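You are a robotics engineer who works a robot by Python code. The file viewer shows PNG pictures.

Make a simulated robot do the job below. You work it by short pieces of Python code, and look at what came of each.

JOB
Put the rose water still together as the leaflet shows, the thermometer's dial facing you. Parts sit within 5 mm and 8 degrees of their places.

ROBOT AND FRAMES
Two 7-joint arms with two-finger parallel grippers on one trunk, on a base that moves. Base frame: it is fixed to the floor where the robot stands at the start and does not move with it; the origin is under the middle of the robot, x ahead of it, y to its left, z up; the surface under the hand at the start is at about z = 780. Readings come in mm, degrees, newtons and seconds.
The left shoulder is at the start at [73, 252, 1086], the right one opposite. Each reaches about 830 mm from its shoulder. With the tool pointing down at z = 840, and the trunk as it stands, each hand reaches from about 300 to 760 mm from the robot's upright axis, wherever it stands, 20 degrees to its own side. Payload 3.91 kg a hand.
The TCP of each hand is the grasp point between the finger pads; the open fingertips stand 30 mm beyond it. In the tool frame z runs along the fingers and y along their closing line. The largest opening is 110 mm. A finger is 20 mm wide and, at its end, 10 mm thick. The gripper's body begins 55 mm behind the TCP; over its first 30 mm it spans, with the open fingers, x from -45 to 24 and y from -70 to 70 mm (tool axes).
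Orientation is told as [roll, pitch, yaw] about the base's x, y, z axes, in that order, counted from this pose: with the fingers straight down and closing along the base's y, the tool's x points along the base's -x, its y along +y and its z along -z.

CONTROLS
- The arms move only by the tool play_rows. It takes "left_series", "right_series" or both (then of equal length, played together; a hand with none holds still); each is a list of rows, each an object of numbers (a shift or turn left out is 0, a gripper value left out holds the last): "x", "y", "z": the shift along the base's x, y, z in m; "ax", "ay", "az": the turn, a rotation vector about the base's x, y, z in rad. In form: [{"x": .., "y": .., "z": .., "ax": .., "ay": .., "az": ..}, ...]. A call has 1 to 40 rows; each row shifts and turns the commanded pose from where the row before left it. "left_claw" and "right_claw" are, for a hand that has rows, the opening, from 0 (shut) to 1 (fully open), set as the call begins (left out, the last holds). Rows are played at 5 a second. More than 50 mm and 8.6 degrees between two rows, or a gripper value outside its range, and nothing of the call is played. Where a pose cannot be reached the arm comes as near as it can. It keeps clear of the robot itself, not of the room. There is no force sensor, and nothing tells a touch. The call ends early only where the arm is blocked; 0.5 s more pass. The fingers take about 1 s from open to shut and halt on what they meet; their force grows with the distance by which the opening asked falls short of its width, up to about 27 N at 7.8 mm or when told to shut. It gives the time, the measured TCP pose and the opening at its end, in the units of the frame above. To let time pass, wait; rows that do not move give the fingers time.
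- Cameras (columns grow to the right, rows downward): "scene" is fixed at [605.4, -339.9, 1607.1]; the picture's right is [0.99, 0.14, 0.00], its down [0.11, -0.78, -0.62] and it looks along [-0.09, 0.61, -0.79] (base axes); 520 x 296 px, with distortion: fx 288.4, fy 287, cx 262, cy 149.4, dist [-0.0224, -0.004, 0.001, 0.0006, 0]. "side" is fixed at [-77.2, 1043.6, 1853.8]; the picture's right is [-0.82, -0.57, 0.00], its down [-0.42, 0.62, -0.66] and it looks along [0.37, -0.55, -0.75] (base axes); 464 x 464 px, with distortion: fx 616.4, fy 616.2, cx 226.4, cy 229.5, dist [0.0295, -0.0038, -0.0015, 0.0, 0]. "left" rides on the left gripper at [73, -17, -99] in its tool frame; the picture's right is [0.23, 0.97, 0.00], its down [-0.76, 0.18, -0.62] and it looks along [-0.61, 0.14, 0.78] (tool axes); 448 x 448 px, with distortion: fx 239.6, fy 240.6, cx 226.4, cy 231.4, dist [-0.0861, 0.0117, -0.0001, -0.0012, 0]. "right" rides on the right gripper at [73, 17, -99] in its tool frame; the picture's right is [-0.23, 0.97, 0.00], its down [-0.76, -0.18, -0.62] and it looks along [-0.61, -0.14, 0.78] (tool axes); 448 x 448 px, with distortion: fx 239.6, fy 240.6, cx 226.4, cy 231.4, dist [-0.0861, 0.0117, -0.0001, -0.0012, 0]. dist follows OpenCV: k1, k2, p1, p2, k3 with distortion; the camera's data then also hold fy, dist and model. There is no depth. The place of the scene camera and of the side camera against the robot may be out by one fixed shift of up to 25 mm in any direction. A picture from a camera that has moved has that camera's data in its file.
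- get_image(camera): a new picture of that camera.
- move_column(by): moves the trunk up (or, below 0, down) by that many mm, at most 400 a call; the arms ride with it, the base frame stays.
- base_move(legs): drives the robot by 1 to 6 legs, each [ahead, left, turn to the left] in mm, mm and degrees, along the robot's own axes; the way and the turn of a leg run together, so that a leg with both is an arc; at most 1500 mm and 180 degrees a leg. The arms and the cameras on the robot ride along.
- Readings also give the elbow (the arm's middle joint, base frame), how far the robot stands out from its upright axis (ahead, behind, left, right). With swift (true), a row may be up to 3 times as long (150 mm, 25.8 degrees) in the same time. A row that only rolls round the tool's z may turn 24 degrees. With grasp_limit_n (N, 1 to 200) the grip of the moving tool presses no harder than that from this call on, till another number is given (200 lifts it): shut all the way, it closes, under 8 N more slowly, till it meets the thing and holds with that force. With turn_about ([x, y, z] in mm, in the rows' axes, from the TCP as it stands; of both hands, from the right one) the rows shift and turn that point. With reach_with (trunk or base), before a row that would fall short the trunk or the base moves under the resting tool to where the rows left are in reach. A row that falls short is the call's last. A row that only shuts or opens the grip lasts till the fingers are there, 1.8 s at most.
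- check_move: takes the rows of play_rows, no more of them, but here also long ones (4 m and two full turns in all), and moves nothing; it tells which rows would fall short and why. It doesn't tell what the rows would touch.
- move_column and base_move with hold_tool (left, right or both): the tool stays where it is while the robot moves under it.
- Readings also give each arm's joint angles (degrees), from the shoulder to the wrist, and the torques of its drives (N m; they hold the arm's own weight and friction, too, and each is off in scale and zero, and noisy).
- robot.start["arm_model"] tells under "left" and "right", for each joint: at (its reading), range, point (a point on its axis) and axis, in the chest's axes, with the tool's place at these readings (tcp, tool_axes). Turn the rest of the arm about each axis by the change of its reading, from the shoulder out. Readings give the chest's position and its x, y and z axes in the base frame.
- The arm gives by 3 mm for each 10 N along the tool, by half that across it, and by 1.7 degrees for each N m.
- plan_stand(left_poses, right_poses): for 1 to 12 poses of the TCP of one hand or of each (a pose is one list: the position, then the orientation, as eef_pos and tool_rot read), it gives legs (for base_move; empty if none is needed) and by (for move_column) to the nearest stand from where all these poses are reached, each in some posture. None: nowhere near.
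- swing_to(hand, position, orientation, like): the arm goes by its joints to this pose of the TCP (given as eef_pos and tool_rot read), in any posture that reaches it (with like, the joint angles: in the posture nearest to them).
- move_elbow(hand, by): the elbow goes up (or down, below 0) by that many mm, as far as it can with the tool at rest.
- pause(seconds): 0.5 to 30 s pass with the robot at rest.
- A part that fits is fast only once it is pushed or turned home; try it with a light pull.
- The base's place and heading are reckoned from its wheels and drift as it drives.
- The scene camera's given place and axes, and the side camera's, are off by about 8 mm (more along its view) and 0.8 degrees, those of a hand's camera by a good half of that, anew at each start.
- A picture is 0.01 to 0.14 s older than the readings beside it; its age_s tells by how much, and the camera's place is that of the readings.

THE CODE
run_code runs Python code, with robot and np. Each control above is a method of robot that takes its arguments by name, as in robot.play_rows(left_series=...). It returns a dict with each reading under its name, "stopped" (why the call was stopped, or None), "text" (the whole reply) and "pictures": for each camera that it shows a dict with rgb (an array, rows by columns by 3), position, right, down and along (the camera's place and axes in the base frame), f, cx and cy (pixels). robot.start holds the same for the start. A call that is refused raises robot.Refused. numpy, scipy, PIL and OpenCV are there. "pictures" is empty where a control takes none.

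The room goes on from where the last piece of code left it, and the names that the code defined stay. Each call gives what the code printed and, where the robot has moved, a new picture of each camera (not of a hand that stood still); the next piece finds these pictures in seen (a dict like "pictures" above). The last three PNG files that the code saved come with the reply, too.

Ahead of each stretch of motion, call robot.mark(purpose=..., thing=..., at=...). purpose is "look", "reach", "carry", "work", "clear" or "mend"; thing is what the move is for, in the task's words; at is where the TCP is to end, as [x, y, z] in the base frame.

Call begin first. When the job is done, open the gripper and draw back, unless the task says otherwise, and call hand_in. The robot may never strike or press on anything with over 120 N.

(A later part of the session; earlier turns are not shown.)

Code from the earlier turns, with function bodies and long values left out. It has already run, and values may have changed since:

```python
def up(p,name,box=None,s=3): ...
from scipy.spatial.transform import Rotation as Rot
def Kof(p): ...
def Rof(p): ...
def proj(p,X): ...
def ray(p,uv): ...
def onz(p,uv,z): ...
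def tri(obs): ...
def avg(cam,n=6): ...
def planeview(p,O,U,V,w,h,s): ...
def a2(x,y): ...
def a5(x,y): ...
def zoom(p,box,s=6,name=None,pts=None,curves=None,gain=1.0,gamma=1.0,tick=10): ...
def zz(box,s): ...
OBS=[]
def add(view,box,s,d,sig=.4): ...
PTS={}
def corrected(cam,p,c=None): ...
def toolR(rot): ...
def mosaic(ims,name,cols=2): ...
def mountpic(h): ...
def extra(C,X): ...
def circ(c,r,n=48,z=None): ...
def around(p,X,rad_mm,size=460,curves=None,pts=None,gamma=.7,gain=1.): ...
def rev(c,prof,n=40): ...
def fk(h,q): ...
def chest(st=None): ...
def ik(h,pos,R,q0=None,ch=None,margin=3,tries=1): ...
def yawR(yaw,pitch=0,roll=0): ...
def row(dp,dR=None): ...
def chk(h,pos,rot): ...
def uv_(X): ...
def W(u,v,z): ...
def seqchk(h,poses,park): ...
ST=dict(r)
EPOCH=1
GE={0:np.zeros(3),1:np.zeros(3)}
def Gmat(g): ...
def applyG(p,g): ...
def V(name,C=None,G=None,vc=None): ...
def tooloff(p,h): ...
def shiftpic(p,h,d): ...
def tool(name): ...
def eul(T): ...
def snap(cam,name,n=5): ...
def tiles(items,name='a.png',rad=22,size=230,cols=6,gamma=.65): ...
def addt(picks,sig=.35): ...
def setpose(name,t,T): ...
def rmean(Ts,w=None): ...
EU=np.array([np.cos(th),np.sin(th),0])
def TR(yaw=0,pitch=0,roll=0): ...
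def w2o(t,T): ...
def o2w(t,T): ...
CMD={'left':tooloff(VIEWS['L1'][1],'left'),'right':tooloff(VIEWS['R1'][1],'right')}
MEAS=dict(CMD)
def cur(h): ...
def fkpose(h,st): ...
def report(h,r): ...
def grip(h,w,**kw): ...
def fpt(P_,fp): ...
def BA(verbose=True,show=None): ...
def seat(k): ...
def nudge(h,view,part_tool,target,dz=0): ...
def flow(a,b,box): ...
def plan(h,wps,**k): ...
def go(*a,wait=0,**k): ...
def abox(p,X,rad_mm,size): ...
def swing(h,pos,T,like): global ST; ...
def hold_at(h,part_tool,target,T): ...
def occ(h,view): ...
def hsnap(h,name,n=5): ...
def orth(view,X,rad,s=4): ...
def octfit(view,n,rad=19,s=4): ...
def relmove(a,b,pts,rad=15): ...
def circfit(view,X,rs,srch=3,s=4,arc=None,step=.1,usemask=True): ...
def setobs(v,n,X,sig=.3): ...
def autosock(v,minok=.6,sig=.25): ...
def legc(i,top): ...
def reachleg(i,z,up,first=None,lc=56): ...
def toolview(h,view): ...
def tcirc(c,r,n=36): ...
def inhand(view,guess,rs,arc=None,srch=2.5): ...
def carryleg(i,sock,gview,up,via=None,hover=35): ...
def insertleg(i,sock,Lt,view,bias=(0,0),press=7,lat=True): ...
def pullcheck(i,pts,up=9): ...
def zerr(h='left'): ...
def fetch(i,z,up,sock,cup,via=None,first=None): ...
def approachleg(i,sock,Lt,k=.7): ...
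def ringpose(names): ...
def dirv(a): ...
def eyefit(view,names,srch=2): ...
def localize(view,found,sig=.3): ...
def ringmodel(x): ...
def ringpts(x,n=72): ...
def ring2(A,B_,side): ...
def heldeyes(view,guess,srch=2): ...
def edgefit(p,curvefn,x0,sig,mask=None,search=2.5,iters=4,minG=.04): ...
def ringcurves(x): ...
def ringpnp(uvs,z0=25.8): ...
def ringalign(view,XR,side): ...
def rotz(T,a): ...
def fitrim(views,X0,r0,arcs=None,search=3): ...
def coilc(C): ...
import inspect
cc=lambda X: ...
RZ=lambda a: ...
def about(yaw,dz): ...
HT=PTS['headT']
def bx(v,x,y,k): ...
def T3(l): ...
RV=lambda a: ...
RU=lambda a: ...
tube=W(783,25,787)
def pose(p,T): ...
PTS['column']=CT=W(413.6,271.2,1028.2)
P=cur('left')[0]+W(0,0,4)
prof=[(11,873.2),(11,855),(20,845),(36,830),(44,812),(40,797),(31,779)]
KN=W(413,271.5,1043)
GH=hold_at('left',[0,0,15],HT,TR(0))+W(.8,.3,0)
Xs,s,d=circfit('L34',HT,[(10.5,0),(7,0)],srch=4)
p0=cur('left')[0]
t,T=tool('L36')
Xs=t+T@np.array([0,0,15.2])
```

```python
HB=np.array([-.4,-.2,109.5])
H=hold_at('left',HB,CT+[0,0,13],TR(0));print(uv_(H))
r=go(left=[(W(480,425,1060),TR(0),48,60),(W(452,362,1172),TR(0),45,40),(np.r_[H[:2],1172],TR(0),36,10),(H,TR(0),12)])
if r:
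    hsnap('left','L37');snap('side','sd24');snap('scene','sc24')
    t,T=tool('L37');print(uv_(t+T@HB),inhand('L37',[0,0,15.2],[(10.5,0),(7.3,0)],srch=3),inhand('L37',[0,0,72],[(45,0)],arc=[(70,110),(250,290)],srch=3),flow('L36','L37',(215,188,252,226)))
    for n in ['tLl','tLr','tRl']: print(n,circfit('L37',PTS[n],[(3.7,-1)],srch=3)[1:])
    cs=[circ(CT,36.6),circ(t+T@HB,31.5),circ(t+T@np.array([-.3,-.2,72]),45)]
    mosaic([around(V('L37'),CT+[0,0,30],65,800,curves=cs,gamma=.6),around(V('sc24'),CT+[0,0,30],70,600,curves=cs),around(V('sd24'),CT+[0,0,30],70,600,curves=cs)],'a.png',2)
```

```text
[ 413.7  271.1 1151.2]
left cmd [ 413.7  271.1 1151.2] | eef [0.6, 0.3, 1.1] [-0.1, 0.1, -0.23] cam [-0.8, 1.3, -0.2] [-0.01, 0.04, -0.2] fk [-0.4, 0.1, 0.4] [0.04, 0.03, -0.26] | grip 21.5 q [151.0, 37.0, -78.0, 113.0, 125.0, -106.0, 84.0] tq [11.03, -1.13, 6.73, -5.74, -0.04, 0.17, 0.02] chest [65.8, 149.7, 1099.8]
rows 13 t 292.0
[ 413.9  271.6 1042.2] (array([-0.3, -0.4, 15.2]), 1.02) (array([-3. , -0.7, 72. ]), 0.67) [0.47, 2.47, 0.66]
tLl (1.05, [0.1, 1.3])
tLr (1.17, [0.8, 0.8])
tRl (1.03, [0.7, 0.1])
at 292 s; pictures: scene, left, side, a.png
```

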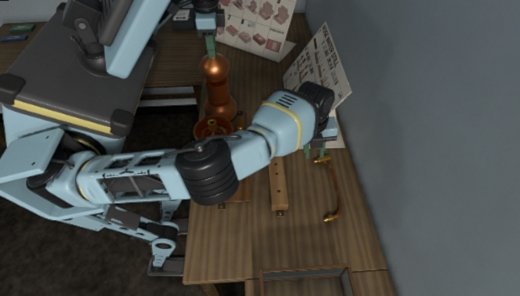

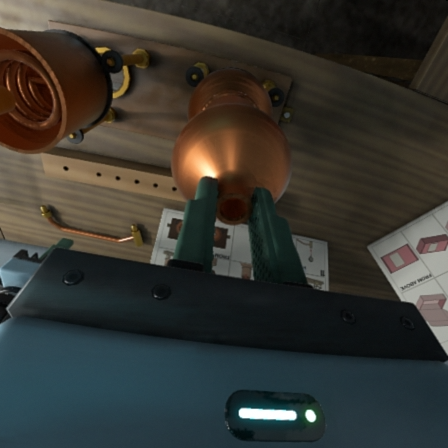

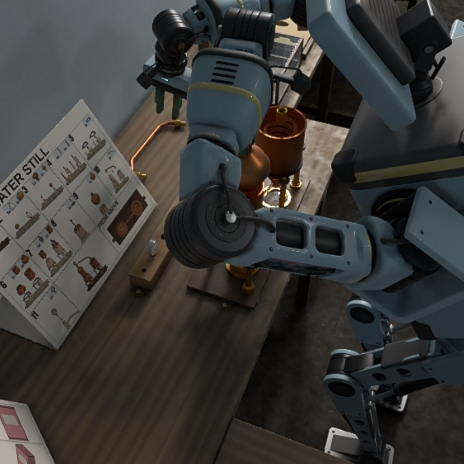

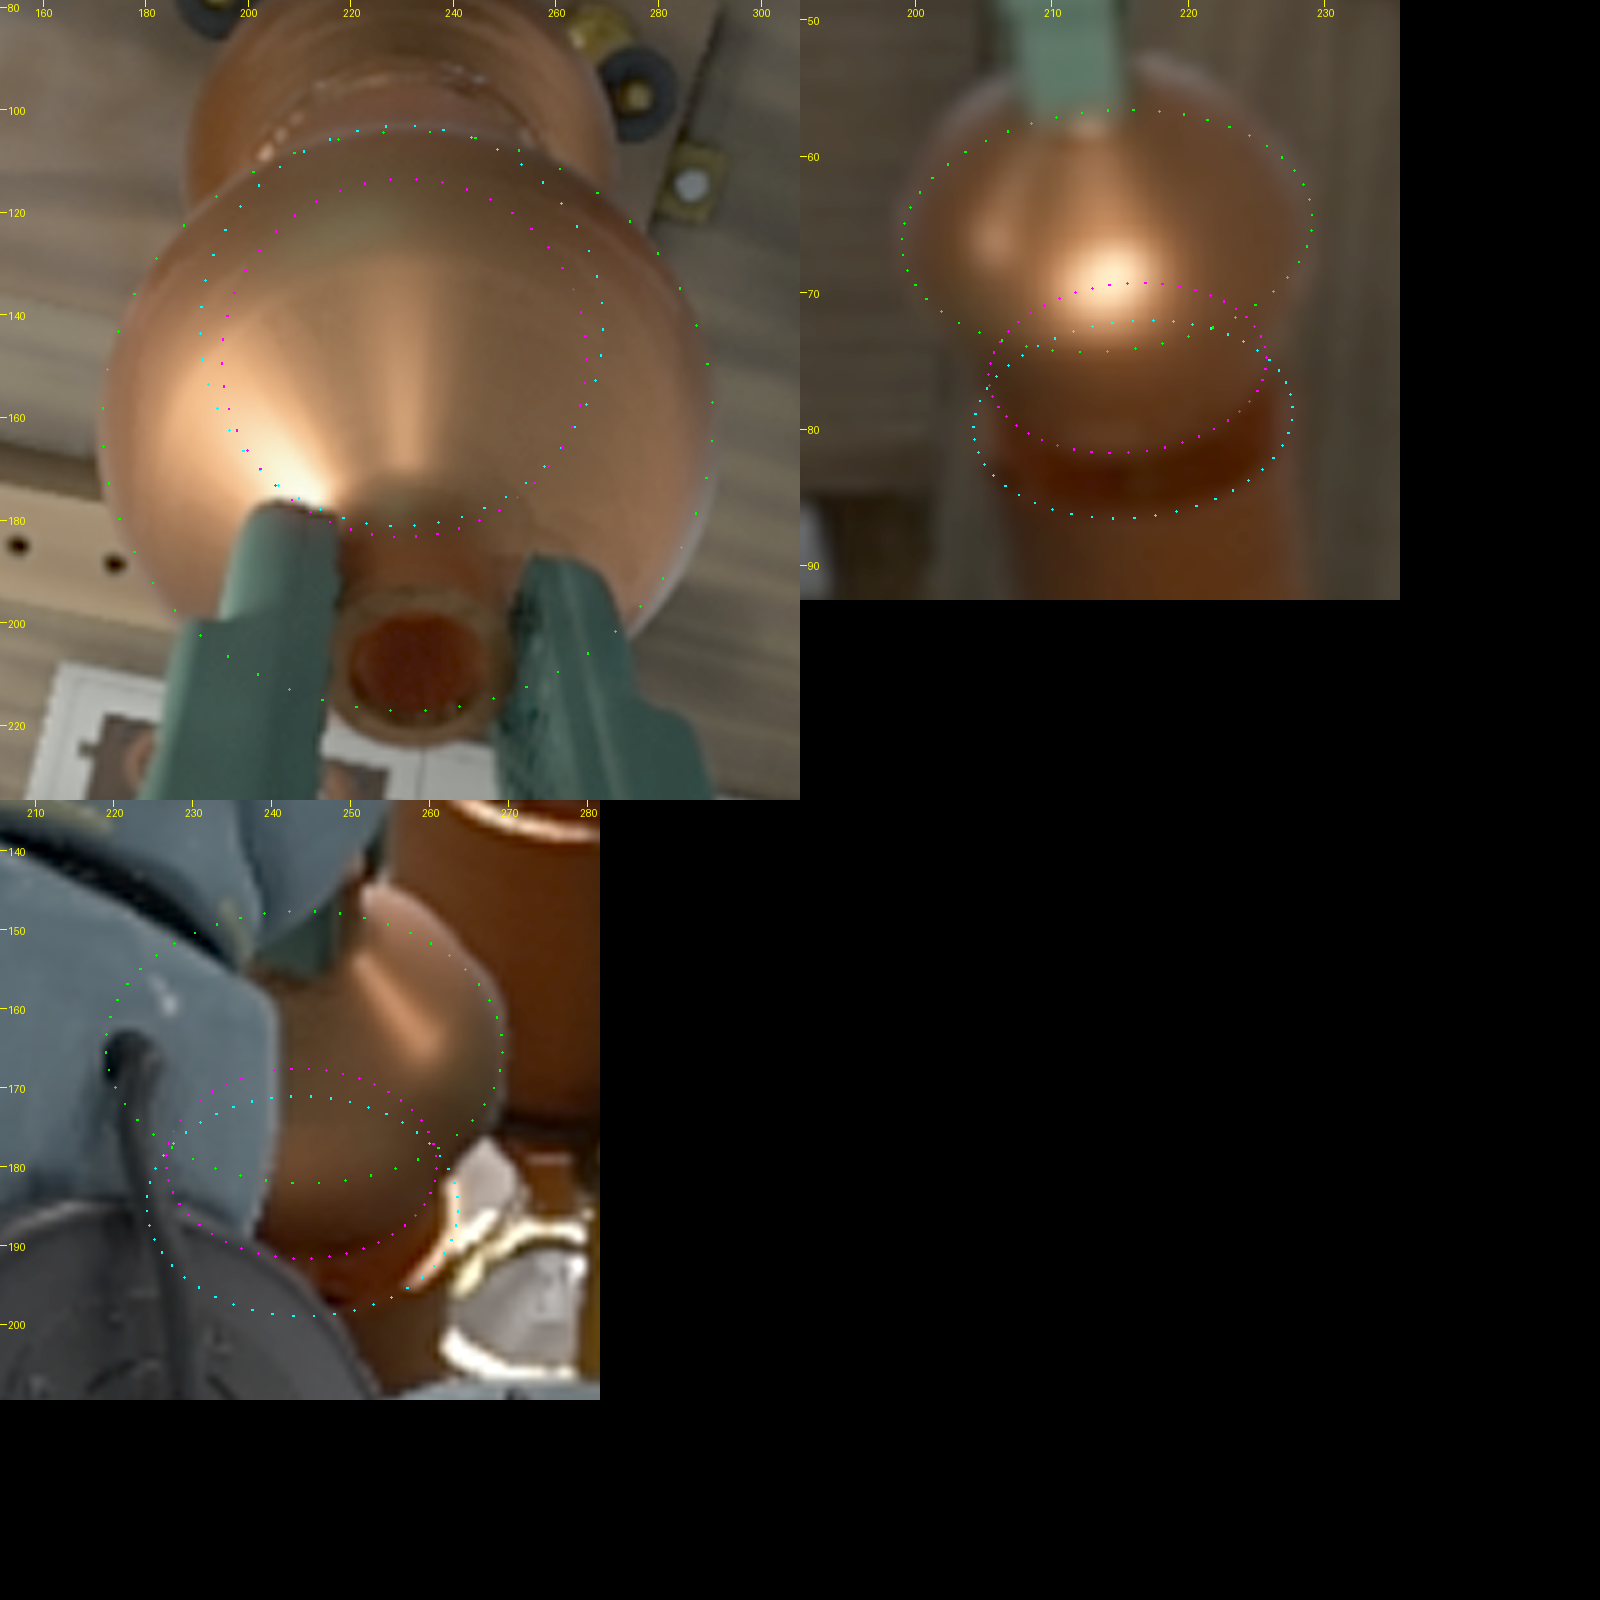

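```python
P=cur('left')[0]+W(.2,.2,0)
r=go(left=[(P+[0,0,-20],TR(0),6)])
hsnap('left','L38')
t,T=tool('L38');print('zerr',zerr('left'),uv_(t+T@HB),inhand('L38',[0,0,15.2],[(10.5,0),(7.3,0)],srch=3),flow('L37','L38',(215,188,252,226)),flow('L37','L38',(180,125,285,175)))
if zerr('left')<2.5:
    r=go(left=[(P+[0,0,-30],TR(0),4)])
    hsnap('left','L39');snap('side','sd25');snap('scene','sc25')
    t,T=tool('L39');print('zerr',zerr('left'),uv_(t+T@HB),inhand('L39',[0,0,15.2],[(10.5,0),(7.3,0)],srch=3),flow('L38','L39',(215,188,252,226)),flow('L38','L39',(180,125,285,175)))
    mosaic([around(V('sc25'),CT+[0,0,10],70,600),around(V('sd25'),CT+[0,0,10],70,600)],'a.png',2)
```

```text
left cmd [ 413.9  271.3 1131.2] | eef [0.5, 0.8, -0.2] [0.0, -0.1, -0.13] cam [-0.4, -0.1, -1.4] [-0.11, 0.01, -0.15] fk [0.3, 0.6, 0.2] [-0.07, 0.01, -0.16] | grip 21.5 q [149.0, 38.0, -79.0, 115.0, 124.0, -104.0, 84.0] tq [11.09, -0.14, 7.05, -5.82, -0.03, 0.13, -0.02] chest [65.8, 149.6, 1099.8]
rows 4 t 293.1
zerr -0.8237513205440337 [ 414.4  271.4 1020.9] (array([-0.6, -0.3, 15.2]), 0.86) [0.19, 1.93, 0.88] [0.02, 0.06, 1.0]
left cmd [ 413.9  271.3 1121.2] | eef [-0.9, -0.4, 4.7] [0.0, -0.2, -0.13] cam [-2.7, 0.2, 3.6] [-0.02, -0.22, -0.18] fk [-1.0, -0.2, 5.5] [-0.04, -0.12, -0.16] | grip 21.5 q [148.0, 38.0, -79.0, 116.0, 123.0, -104.0, 85.0] tq [7.42, -0.83, 3.74, -2.07, 0.02, 0.47, 0.05] chest [65.3, 149.3, 1100.0]
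rows 3 t 293.9
zerr 4.135163331404328 [ 412.9  271.  1015.8] (array([-0.2, -0.5, 15.2]), 0.82) [0.01, 0.79, 0.84] [0.15, 0.07, 1.0]
at 294 s; pictures: scene, left, side, a.png
```

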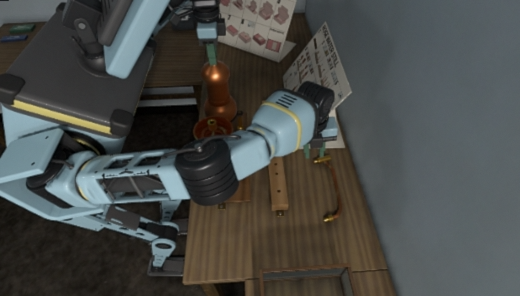

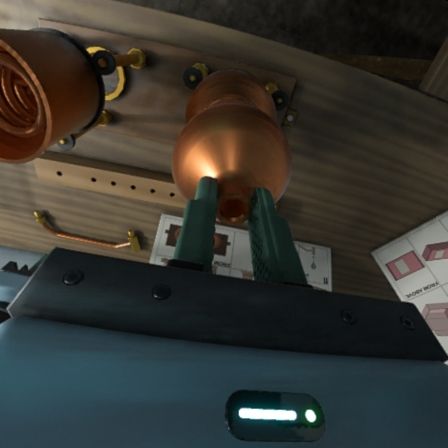

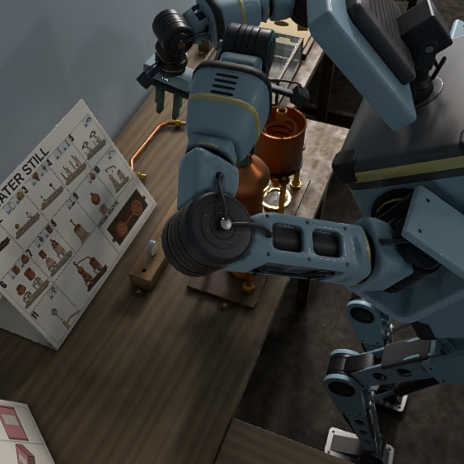

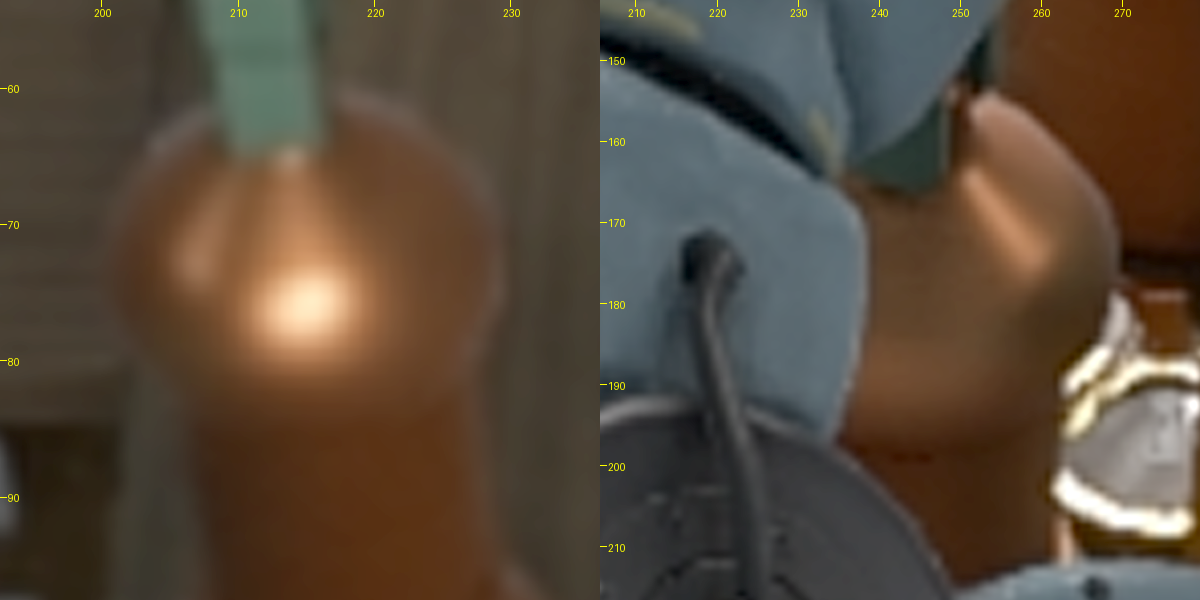

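```python
P=cur('left')[0]
robot.mark(purpose='work',thing='onion head',at=w2o(P+[0,0,-2.5],TR(0))[0].tolist())
r=go(left=[(P+[0,0,-2.5],TR(0),3)])
hsnap('left','L40');t,T=tool('L40');print('zerr',zerr('left'),uv_(t+T@HB),flow('L39','L40',(180,125,285,175)),flow('L39','L40',(185,60,215,92)))
robot.mark(purpose='clear',thing='onion head',at=w2o(P+[0,0,35],TR(0))[0].tolist())
r=go(left=[(P+[0,0,4.5],TR(0),6)])
r=go(left=[(P+[0,0,36],TR(0),22)],lc=56,wait=2)
hsnap('left','L41');snap('side','sd26');snap('scene','sc26')
NT=W(413.4,271.3,1110.2)
print(circfit('L41',NT,[(10.5,0),(7.3,0)],srch=3))
mosaic([around(V('L41'),NT,50,700,curves=[circ(NT,10.5),circ(NT,7.3)],gamma=.6)],'a.png',1)
TH=W(592,332,836)
mosaic([around(V(v),TH,40,400) for v in ['L36','L26','L33','sd26','sc16','R36','R38','L34']],'b.png',4)
```

```text
left cmd [ 413.9  271.3 1118.7] | eef [-0.9, -0.4, 7.2] [-0.1, -0.2, -0.13] cam [-2.7, 0.1, 6.0] [-0.07, -0.29, -0.17] fk [-0.5, -0.4, 8.9] [-0.09, -0.23, -0.05] | grip 21.5 q [148.0, 38.0, -79.0, 116.0, 123.0, -104.0, 85.0] tq [6.3, -1.58, 2.61, -2.0, -0.23, 0.72, -0.01] chest [65.1, 149.1, 1100.5]
rows 2 t 294.4
zerr 6.623617337102132 [ 413.   270.8 1015.8] [0.1, -0.05, 1.0] [0.26, -0.33, 0.97]
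left cmd [ 413.9  271.3 1125.7] | eef [0.7, 0.5, 1.4] [-0.1, -0.1, -0.13] cam [0.1, 0.1, -0.4] [-0.16, -0.16, -0.22] fk [-0.2, 0.6, 0.9] [-0.18, 0.0, -0.15] | grip 21.5 q [148.0, 38.0, -79.0, 116.0, 123.0, -104.0, 84.0] tq [10.05, -0.5, 6.22, -5.43, -0.04, 0.08, -0.07] chest [65.1, 149.5, 1099.6]
rows 2 t 295.1
left cmd [ 413.9  271.3 1157.2] | eef [-1.1, 0.4, 0.1] [-0.2, -0.1, -0.13] cam [-1.6, -0.8, -0.3] [-0.1, -0.23, -0.14] fk [-0.2, -0.0, 0.3] [-0.21, -0.12, -0.18] | grip 56.3 q [152.0, 37.0, -78.0, 112.0, 126.0, -107.0, 83.0] tq [11.0, -1.19, 6.22, -5.78, 0.05, 0.03, 0.02] chest [66.1, 150.3, 1098.1]
rows 6 t 296.8
(array([ 344. ,  355.6, 1110.2]), 0.8, [0.4, 0.0])
at 297 s; pictures: scene, left, side, a.png, b.png
```

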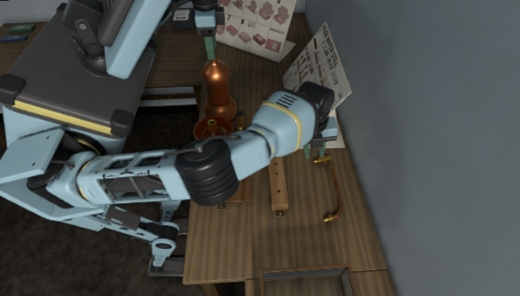

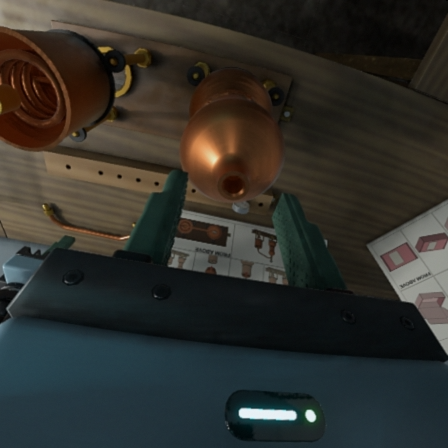

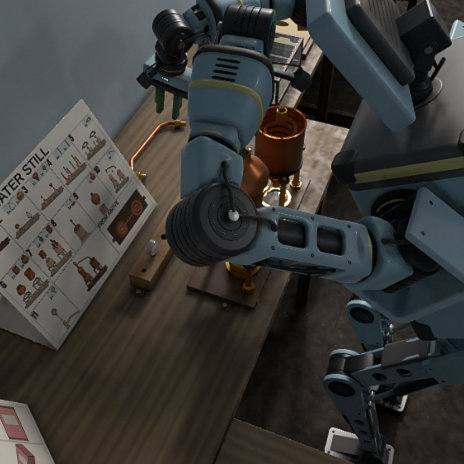

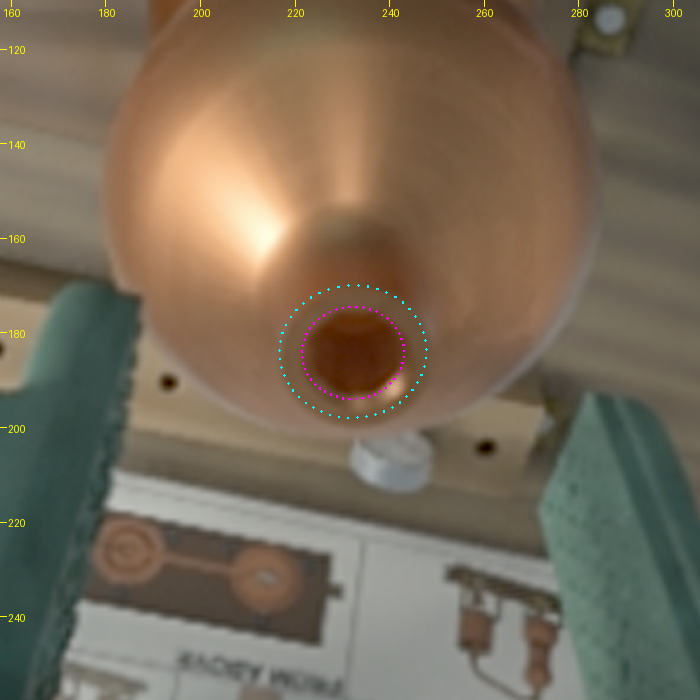

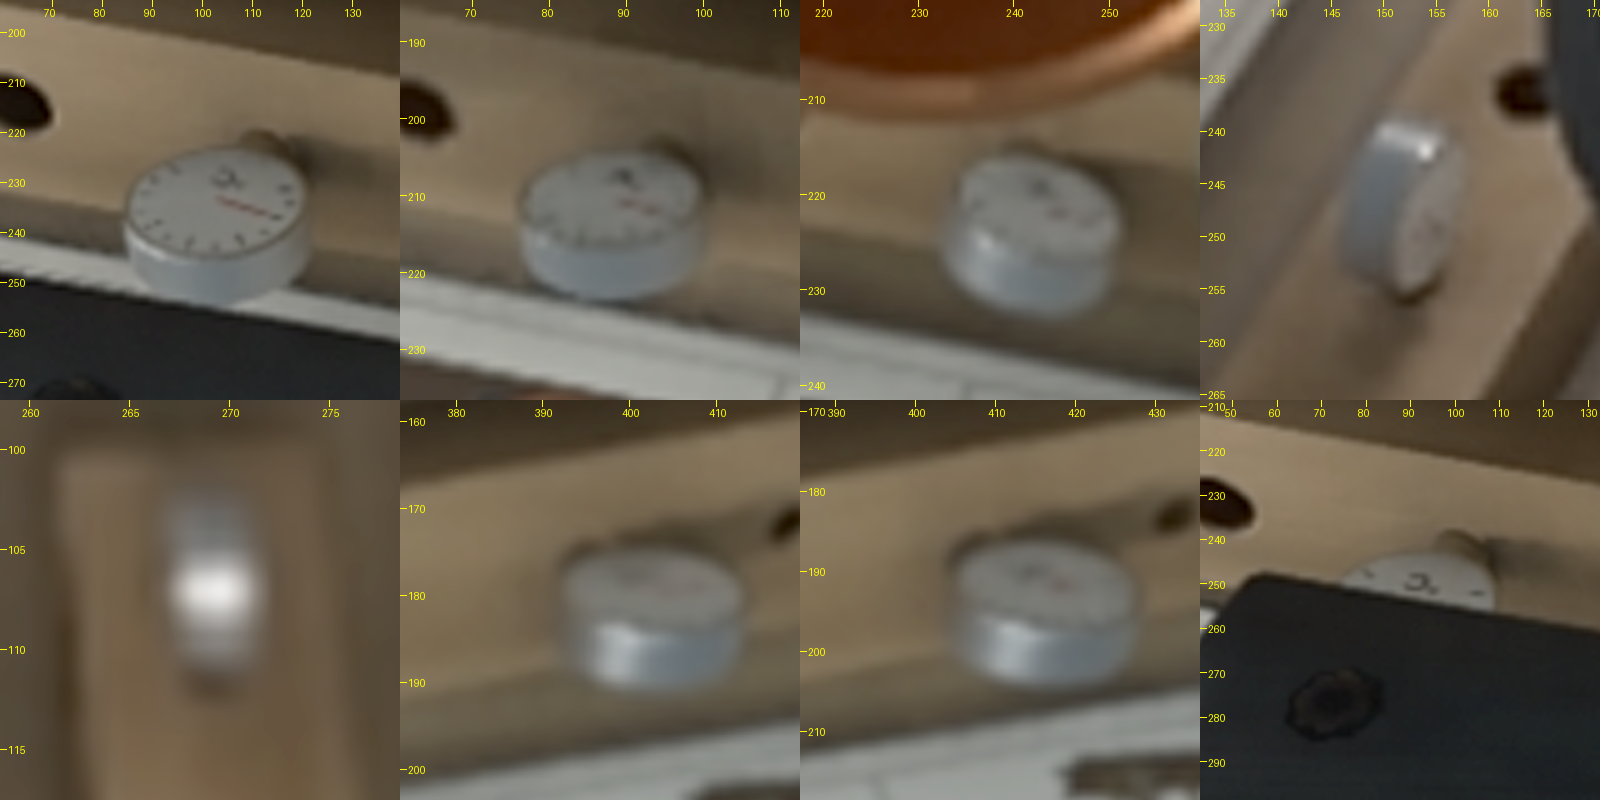

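```python
PTS['neck']=NT=W(413.7,271.3,1110.2)
PK=W(545,505,1000)
robot.mark(purpose='clear',thing='onion head',at=w2o(PK,TR(0,-10))[0].tolist())
r=go(left=[(W(470,400,1165),TR(0,-3),45,60),(PK,TR(0,-10),48)])
hsnap('left','L42');snap('side','sd27');snap('scene','sc27');hsnap('right','R48')
print(ST['left_elbow'],ST['right_elbow'])
CI=W(412.3,62.8,1049.7)
mosaic([around(V(v),X_,30,400,curves=[circ(X_,10.7),circ(X_,7.2)]) for X_ in (NT,CI) for v in ['sd27','sc27']]+[around(V('sd27'),W(412,170,1000),220,400),around(V('sc27'),W(412,170,1000),220,400)],'a.png',2)
for pit in (0,-4):
    TP=RV(pit)@TR(-92.6);GP=tube-TP[:,2]*24-60*EU
    go(right=[(GP-TP[:,2]*60,TP,48,30),(GP,TP,20),(GP+[0,0,60],TP,30),(W(690,40,1130),RV(-40)@TR(-92.6),48)],dry=True)
```

```text
left cmd [ 545.  505. 1000.] | eef [-0.6, -1.3, -1.3] [-0.2, 0.1, -0.17] cam [-1.2, -0.5, -0.7] [-0.06, 0.02, -0.03] fk [0.2, 0.0, -0.1] [-0.14, -0.03, -0.07] | grip 56.3 q [130.0, 68.0, -84.0, 108.0, 91.0, -95.0, 40.0] tq [10.35, -1.76, 7.88, -1.44, -0.13, 0.22, 0.04] chest [66.8, 149.8, 1098.8]
rows 11 t 299.6
[107.4, 724.1, 1115.8] [460.7, -73.5, 1170.6]
CHECK 16 every row is in reach
CHECK 16 every row is in reach
at 300 s; pictures: scene, left, side, a.png
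```

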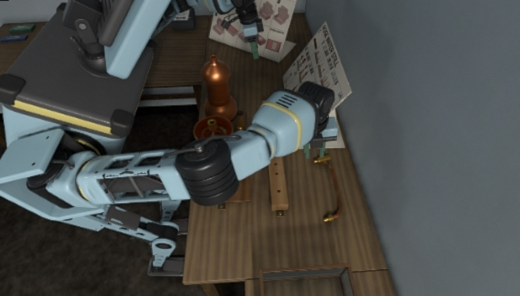

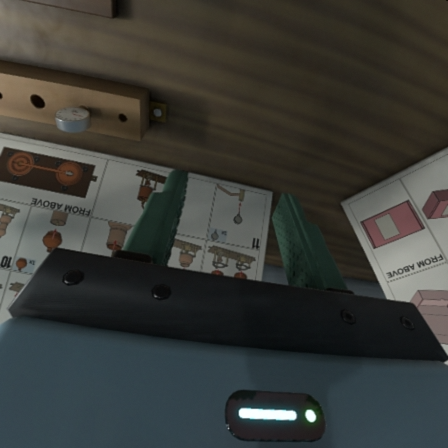

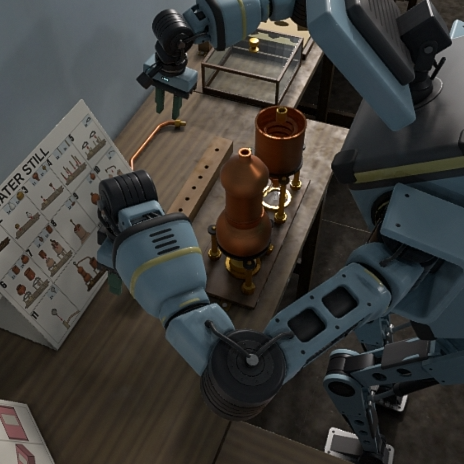

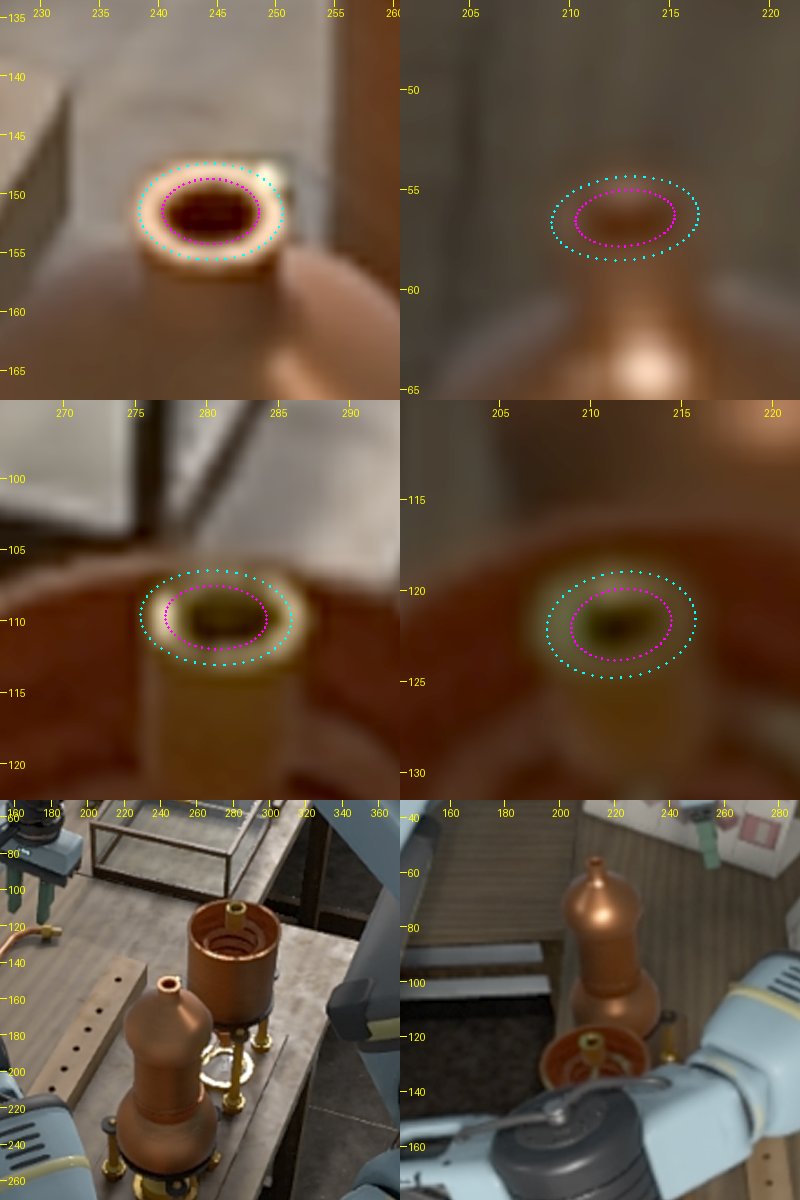

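```python
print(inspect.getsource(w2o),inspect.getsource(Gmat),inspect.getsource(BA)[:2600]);print(GE)
def measure(h,r):
    t=np.array(r[h+'_eef_pos']);T=toolR(r[h+'_tool_rot']);p=robot.get_image(camera=h)['pictures'][h];t2,T2=tooloff(p,h);t3,T3=fkpose(h,r)
    return (t+t2+t3)/3,rmean([T,T2,T3])
def drive(legs):
    global EPOCH,ST
    old={h:measure(h,ST) for h in('left','right')}
    r=robot.base_move(legs=legs);ST=dict(r);print(r['stopped'],r['robot x, y, heading'],r['time_s'])
    EPOCH+=1;GE[EPOCH]=GE[EPOCH-1].copy()
    for h in old:
        t,T=measure(h,r);D=T@old[h][1].T;yaw=Rot.from_matrix(D).as_rotvec()[2];D=RZ(np.degrees(yaw))
        CMD[h]=(t+D@(CMD[h][0]-old[h][0]),D@CMD[h][1]);MEAS[h]=(t,T);print(h,uv_(cur(h)[0]),np.degrees(yaw).round(2))
    return r
robot.mark(purpose='reach',thing='swan-neck pipe',at=w2o(tube+[0,0,24],TR(-92.6))[0].tolist())
r=drive([[60,0,0]])
hsnap('left','L43');hsnap('right','R49');snap('side','sd28');snap('scene','sc28')
tiles([('R49',['sRb','rkR','bBR','scR','sRr','tRb']),('L43',['rkL','scL','bBL','bFL'])],rad=22)
zoom(V('R49'),(0,0,448,448),2.2,name='b.png',gamma=.7,tick=50)
print(list(PTS))
```

```text
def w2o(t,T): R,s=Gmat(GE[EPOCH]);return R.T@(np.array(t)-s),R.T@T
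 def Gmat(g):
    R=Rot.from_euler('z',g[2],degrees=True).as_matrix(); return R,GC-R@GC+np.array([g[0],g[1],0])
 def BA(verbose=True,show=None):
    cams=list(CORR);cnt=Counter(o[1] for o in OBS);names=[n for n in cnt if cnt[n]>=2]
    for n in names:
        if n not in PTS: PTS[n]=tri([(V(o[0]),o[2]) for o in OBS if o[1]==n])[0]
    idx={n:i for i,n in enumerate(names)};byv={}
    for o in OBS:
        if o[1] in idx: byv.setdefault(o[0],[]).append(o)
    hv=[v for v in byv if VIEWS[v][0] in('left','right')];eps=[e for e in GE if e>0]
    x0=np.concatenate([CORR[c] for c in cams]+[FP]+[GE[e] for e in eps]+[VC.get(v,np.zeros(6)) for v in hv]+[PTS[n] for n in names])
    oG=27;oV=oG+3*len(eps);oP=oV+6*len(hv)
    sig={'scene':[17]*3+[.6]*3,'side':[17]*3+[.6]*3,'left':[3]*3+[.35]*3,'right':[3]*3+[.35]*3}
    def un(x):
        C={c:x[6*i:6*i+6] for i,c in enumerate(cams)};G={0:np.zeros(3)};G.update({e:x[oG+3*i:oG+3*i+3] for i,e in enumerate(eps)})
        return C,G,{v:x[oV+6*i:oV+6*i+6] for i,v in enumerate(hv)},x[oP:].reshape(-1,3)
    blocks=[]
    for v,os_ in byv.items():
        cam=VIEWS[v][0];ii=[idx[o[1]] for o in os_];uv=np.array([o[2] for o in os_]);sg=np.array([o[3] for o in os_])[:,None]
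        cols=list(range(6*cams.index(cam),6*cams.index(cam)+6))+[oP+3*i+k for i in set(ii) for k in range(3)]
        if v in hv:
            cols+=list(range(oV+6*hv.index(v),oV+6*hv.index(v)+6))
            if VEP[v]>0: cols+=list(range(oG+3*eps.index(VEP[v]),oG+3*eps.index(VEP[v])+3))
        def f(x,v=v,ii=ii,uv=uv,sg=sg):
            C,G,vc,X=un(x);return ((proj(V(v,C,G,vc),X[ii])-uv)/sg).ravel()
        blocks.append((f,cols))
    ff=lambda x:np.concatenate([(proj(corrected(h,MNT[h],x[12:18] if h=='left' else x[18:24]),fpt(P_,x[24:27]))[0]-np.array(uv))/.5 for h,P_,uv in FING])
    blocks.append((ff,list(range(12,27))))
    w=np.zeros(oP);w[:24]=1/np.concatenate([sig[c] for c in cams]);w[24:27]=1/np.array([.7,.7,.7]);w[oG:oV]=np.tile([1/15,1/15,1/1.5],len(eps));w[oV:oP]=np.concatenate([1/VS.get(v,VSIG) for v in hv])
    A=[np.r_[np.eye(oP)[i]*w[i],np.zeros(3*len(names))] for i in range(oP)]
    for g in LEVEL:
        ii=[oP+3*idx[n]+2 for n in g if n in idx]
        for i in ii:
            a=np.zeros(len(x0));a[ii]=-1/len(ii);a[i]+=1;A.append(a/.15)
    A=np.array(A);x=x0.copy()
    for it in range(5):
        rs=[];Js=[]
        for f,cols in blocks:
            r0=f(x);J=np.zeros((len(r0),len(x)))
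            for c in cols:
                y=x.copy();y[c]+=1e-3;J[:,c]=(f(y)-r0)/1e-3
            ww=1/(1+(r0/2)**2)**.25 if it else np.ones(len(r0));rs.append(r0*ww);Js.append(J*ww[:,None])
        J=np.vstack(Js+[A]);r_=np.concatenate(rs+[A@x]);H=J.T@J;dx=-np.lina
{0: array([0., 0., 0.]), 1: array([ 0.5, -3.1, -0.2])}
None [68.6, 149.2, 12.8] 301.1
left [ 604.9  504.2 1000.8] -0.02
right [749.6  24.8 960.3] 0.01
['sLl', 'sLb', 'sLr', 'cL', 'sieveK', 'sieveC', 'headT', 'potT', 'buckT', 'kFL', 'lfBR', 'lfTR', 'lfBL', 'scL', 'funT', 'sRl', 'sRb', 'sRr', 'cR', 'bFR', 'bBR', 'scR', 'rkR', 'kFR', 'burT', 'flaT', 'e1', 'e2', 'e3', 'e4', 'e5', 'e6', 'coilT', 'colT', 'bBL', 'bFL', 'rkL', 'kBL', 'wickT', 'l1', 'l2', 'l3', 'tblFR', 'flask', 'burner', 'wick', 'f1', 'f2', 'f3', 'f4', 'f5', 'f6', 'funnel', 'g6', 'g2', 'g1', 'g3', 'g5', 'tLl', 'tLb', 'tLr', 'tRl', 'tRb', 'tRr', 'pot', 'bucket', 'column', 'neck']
at 301 s; pictures: scene, right, left, side, a.png, b.png
```

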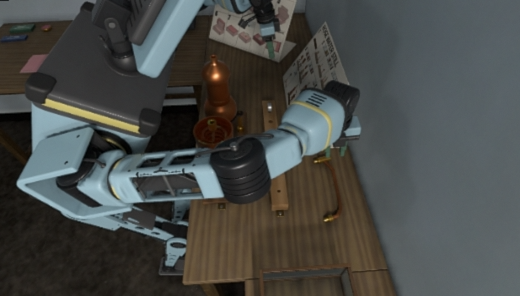

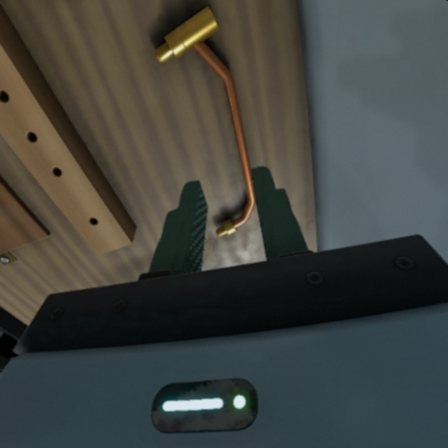

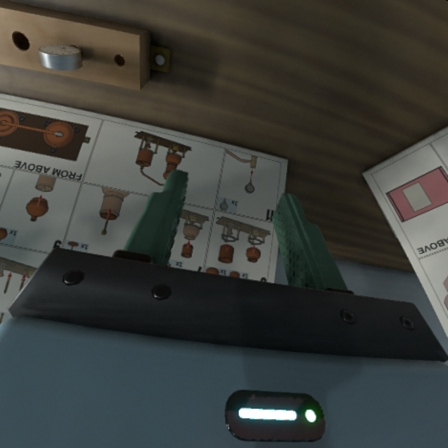

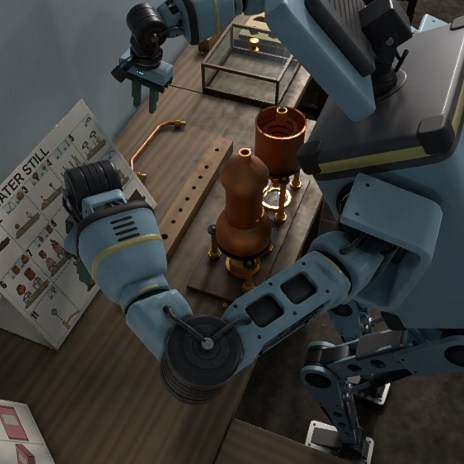

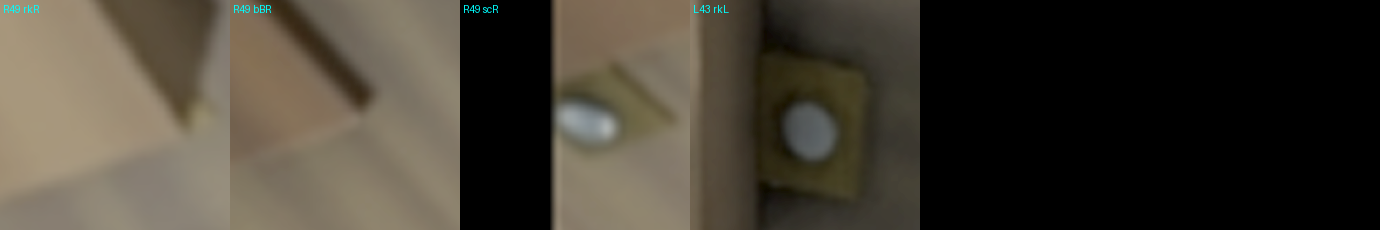

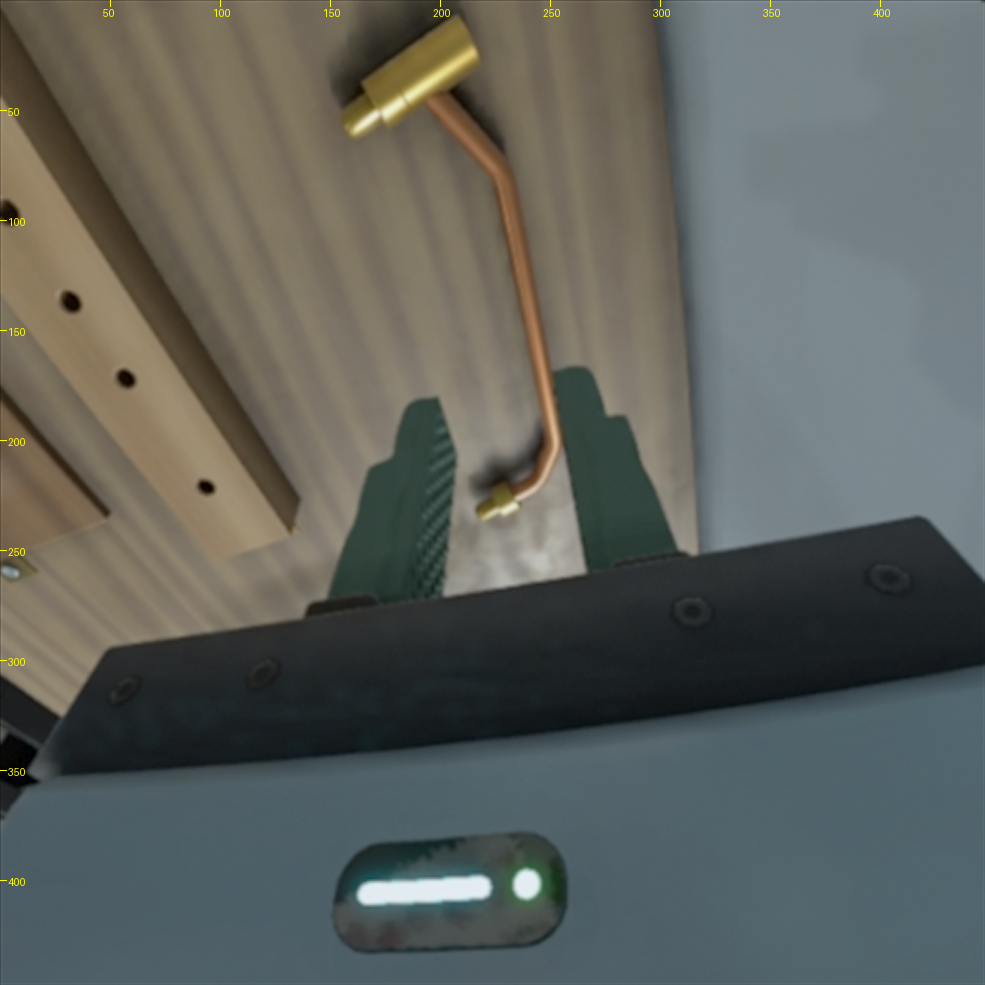

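```python
def blob(view,X,rad=7):
    p=V(view);uv=proj(p,X)[0];d=(X-p['position'])@p['along'];r=max(3.,rad*p['f']/d);I=p['rgb'].astype(float).mean(2)
    for _ in range(3):
        x0,y0=int(round(uv[0])),int(round(uv[1]));R=int(r)+2
        if x0-R<0 or y0-R<0 or x0+R>=I.shape[1] or y0+R>=I.shape[0]: return None
        yy,xx=np.mgrid[y0-R:y0+R+1,x0-R:x0+R+1];S=I[y0-R:y0+R+1,x0-R:x0+R+1];m=np.hypot(xx-uv[0],yy-uv[1])<=r
        bg=np.percentile(S[m],80);lo=S[m].min();w=np.clip((bg-S)/(bg-lo+1e-6)*2-.5,0,1)*m
        if lo>.6*bg: return None
        uv=np.array([(w*xx).sum(),(w*yy).sum()])/w.sum()
    return uv
g=[(94,221.5),(57,171.5),(32,137),(3.5,96.5)]
for i,q in enumerate(g):
    PTS['h%d'%i]=onz(V('R49'),np.array([q],float),816.3).reshape(-1);print(uv_(PTS['h%d'%i]))
for i,q in enumerate([(119,60),(20,41)]):
    PTS['h%d'%(i+4)]=onz(V('L43'),np.array([q],float),816.3).reshape(-1);print(uv_(PTS['h%d'%(i+4)]))
use={'R49':[0,1,2],'R48':[0,1,2,3],'R35':[1,2,3],'R32':[1,2,3],'sd27':[0,1,2,3,4,5],'sc16':[0,1,2,3],'L43':[4,5],'L42':[4,5],'L36':[4,5],'L41':[4],'L26':[4,5]}
for v,l in use.items():
    for i in l:
        n='h%d'%i;q=blob(v,PTS[n],8 if i<5 else 11)
        if q is not None:
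            OBS[:]=[o for o in OBS if not(o[0]==v and o[1]==n)];OBS.append((v,n,q,.4));print(v,n,(q-proj(V(v),PTS[n])[0]).round(1),end='; ')
addt([(360,110,.5),(588,121,.5),(810,130)])
BA();print(GE)
```

```text
[593.6 -20.9 816.3]
[593.6  45.9 816.3]
[593.3  83.5 816.3]
[593.3 121.3 816.3]
[593.7 380.5 816.3]
[593.8 281.6 816.3]
R49 h0 [-0.8 -0.4]; R49 h1 [-0.3  0.3]; R49 h2 [-0.3 -0. ]; R48 h0 [-0.9 -0.1]; R48 h1 [-0.5  0.9]; R48 h2 [-0.4  0.8]; R48 h3 [-0.2  1.1]; R35 h1 [ 0.  -1.4]; R35 h2 [ 0.4 -1.6]; R35 h3 [ 0.4 -1.3]; R32 h1 [-1.2 -0.2]; R32 h2 [-0.6 -0.1]; R32 h3 [-0.9 -0.1]; sd27 h0 [0.6 0.1]; sd27 h1 [ 0.7 -0. ]; sd27 h2 [0.5 0. ]; sd27 h3 [ 0.5 -0. ]; sd27 h5 [0.3 0.5]; sc16 h0 [-0.7 -0.3]; sc16 h1 [-0.7  0.2]; sc16 h2 [-0.5 -0.1]; sc16 h3 [-0.5 -0.2]; L43 h4 [-0.1  0.1]; L43 h5 [ 0.4 -0.3]; L42 h4 [ 0.2 -1.1]; L42 h5 [ 0.6 -1.2]; L36 h4 [ 0.6 -1.2]; L36 h5 [ 1.  -1.6]; L41 h4 [ 0.7 -0.3]; L26 h4 [ 0.5 -1.1]; L26 h5 [ 0.9 -1.4]; left [-3.45  0.5  -0.38  0.12 -0.15  0.01] [0.2  0.45 0.63 0.07 0.05 0.04]
right [-1.25  3.34  1.61 -0.52  0.15  0.02] [0.2  0.46 0.65 0.08 0.06 0.04]
{1: [0.55, -3.11, -0.24], 2: [-0.65, -3.51, -0.22]} finger [-0.26, 0.83, -0.01] res 0.49
rms 0.215 [('L0', 'bBR', [1.0, -0.2]), ('R1', 'bBL', [-1.3, 1.7]), ('R21', 'bFL', [0.8, -1.0])]
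{'L42': [-0.08, -0.02, -0.0, -0.0, 0.0, -0.01], 'L36': [0.19, -0.09, 0.22, -0.01, -0.01, 0.0], 'L41': [-0.02, -0.17, -0.08, -0.02, 0.01, -0.01], 'L26': [0.27, -0.1, 0.28, -0.02, -0.04, 0.01]}

{0: array([0., 0., 0.]), 1: array([ 0.6, -3.1, -0.2]), 2: array([-0.6, -3.5, -0.2])}
at 301 s; pictures: none, as the robot has not moved
```

```python
Xt_=W(758,111,789);Xn_=W(742,-108,790)
mosaic([around(V(v),Xt_,48,480) for v in ['R49','R35','R32']]+[around(V(v),Xn_,48,480) for v in ['R49','R42','sd27']],'a.png',3)
```

```text
at 301 s; pictures: a.png
```

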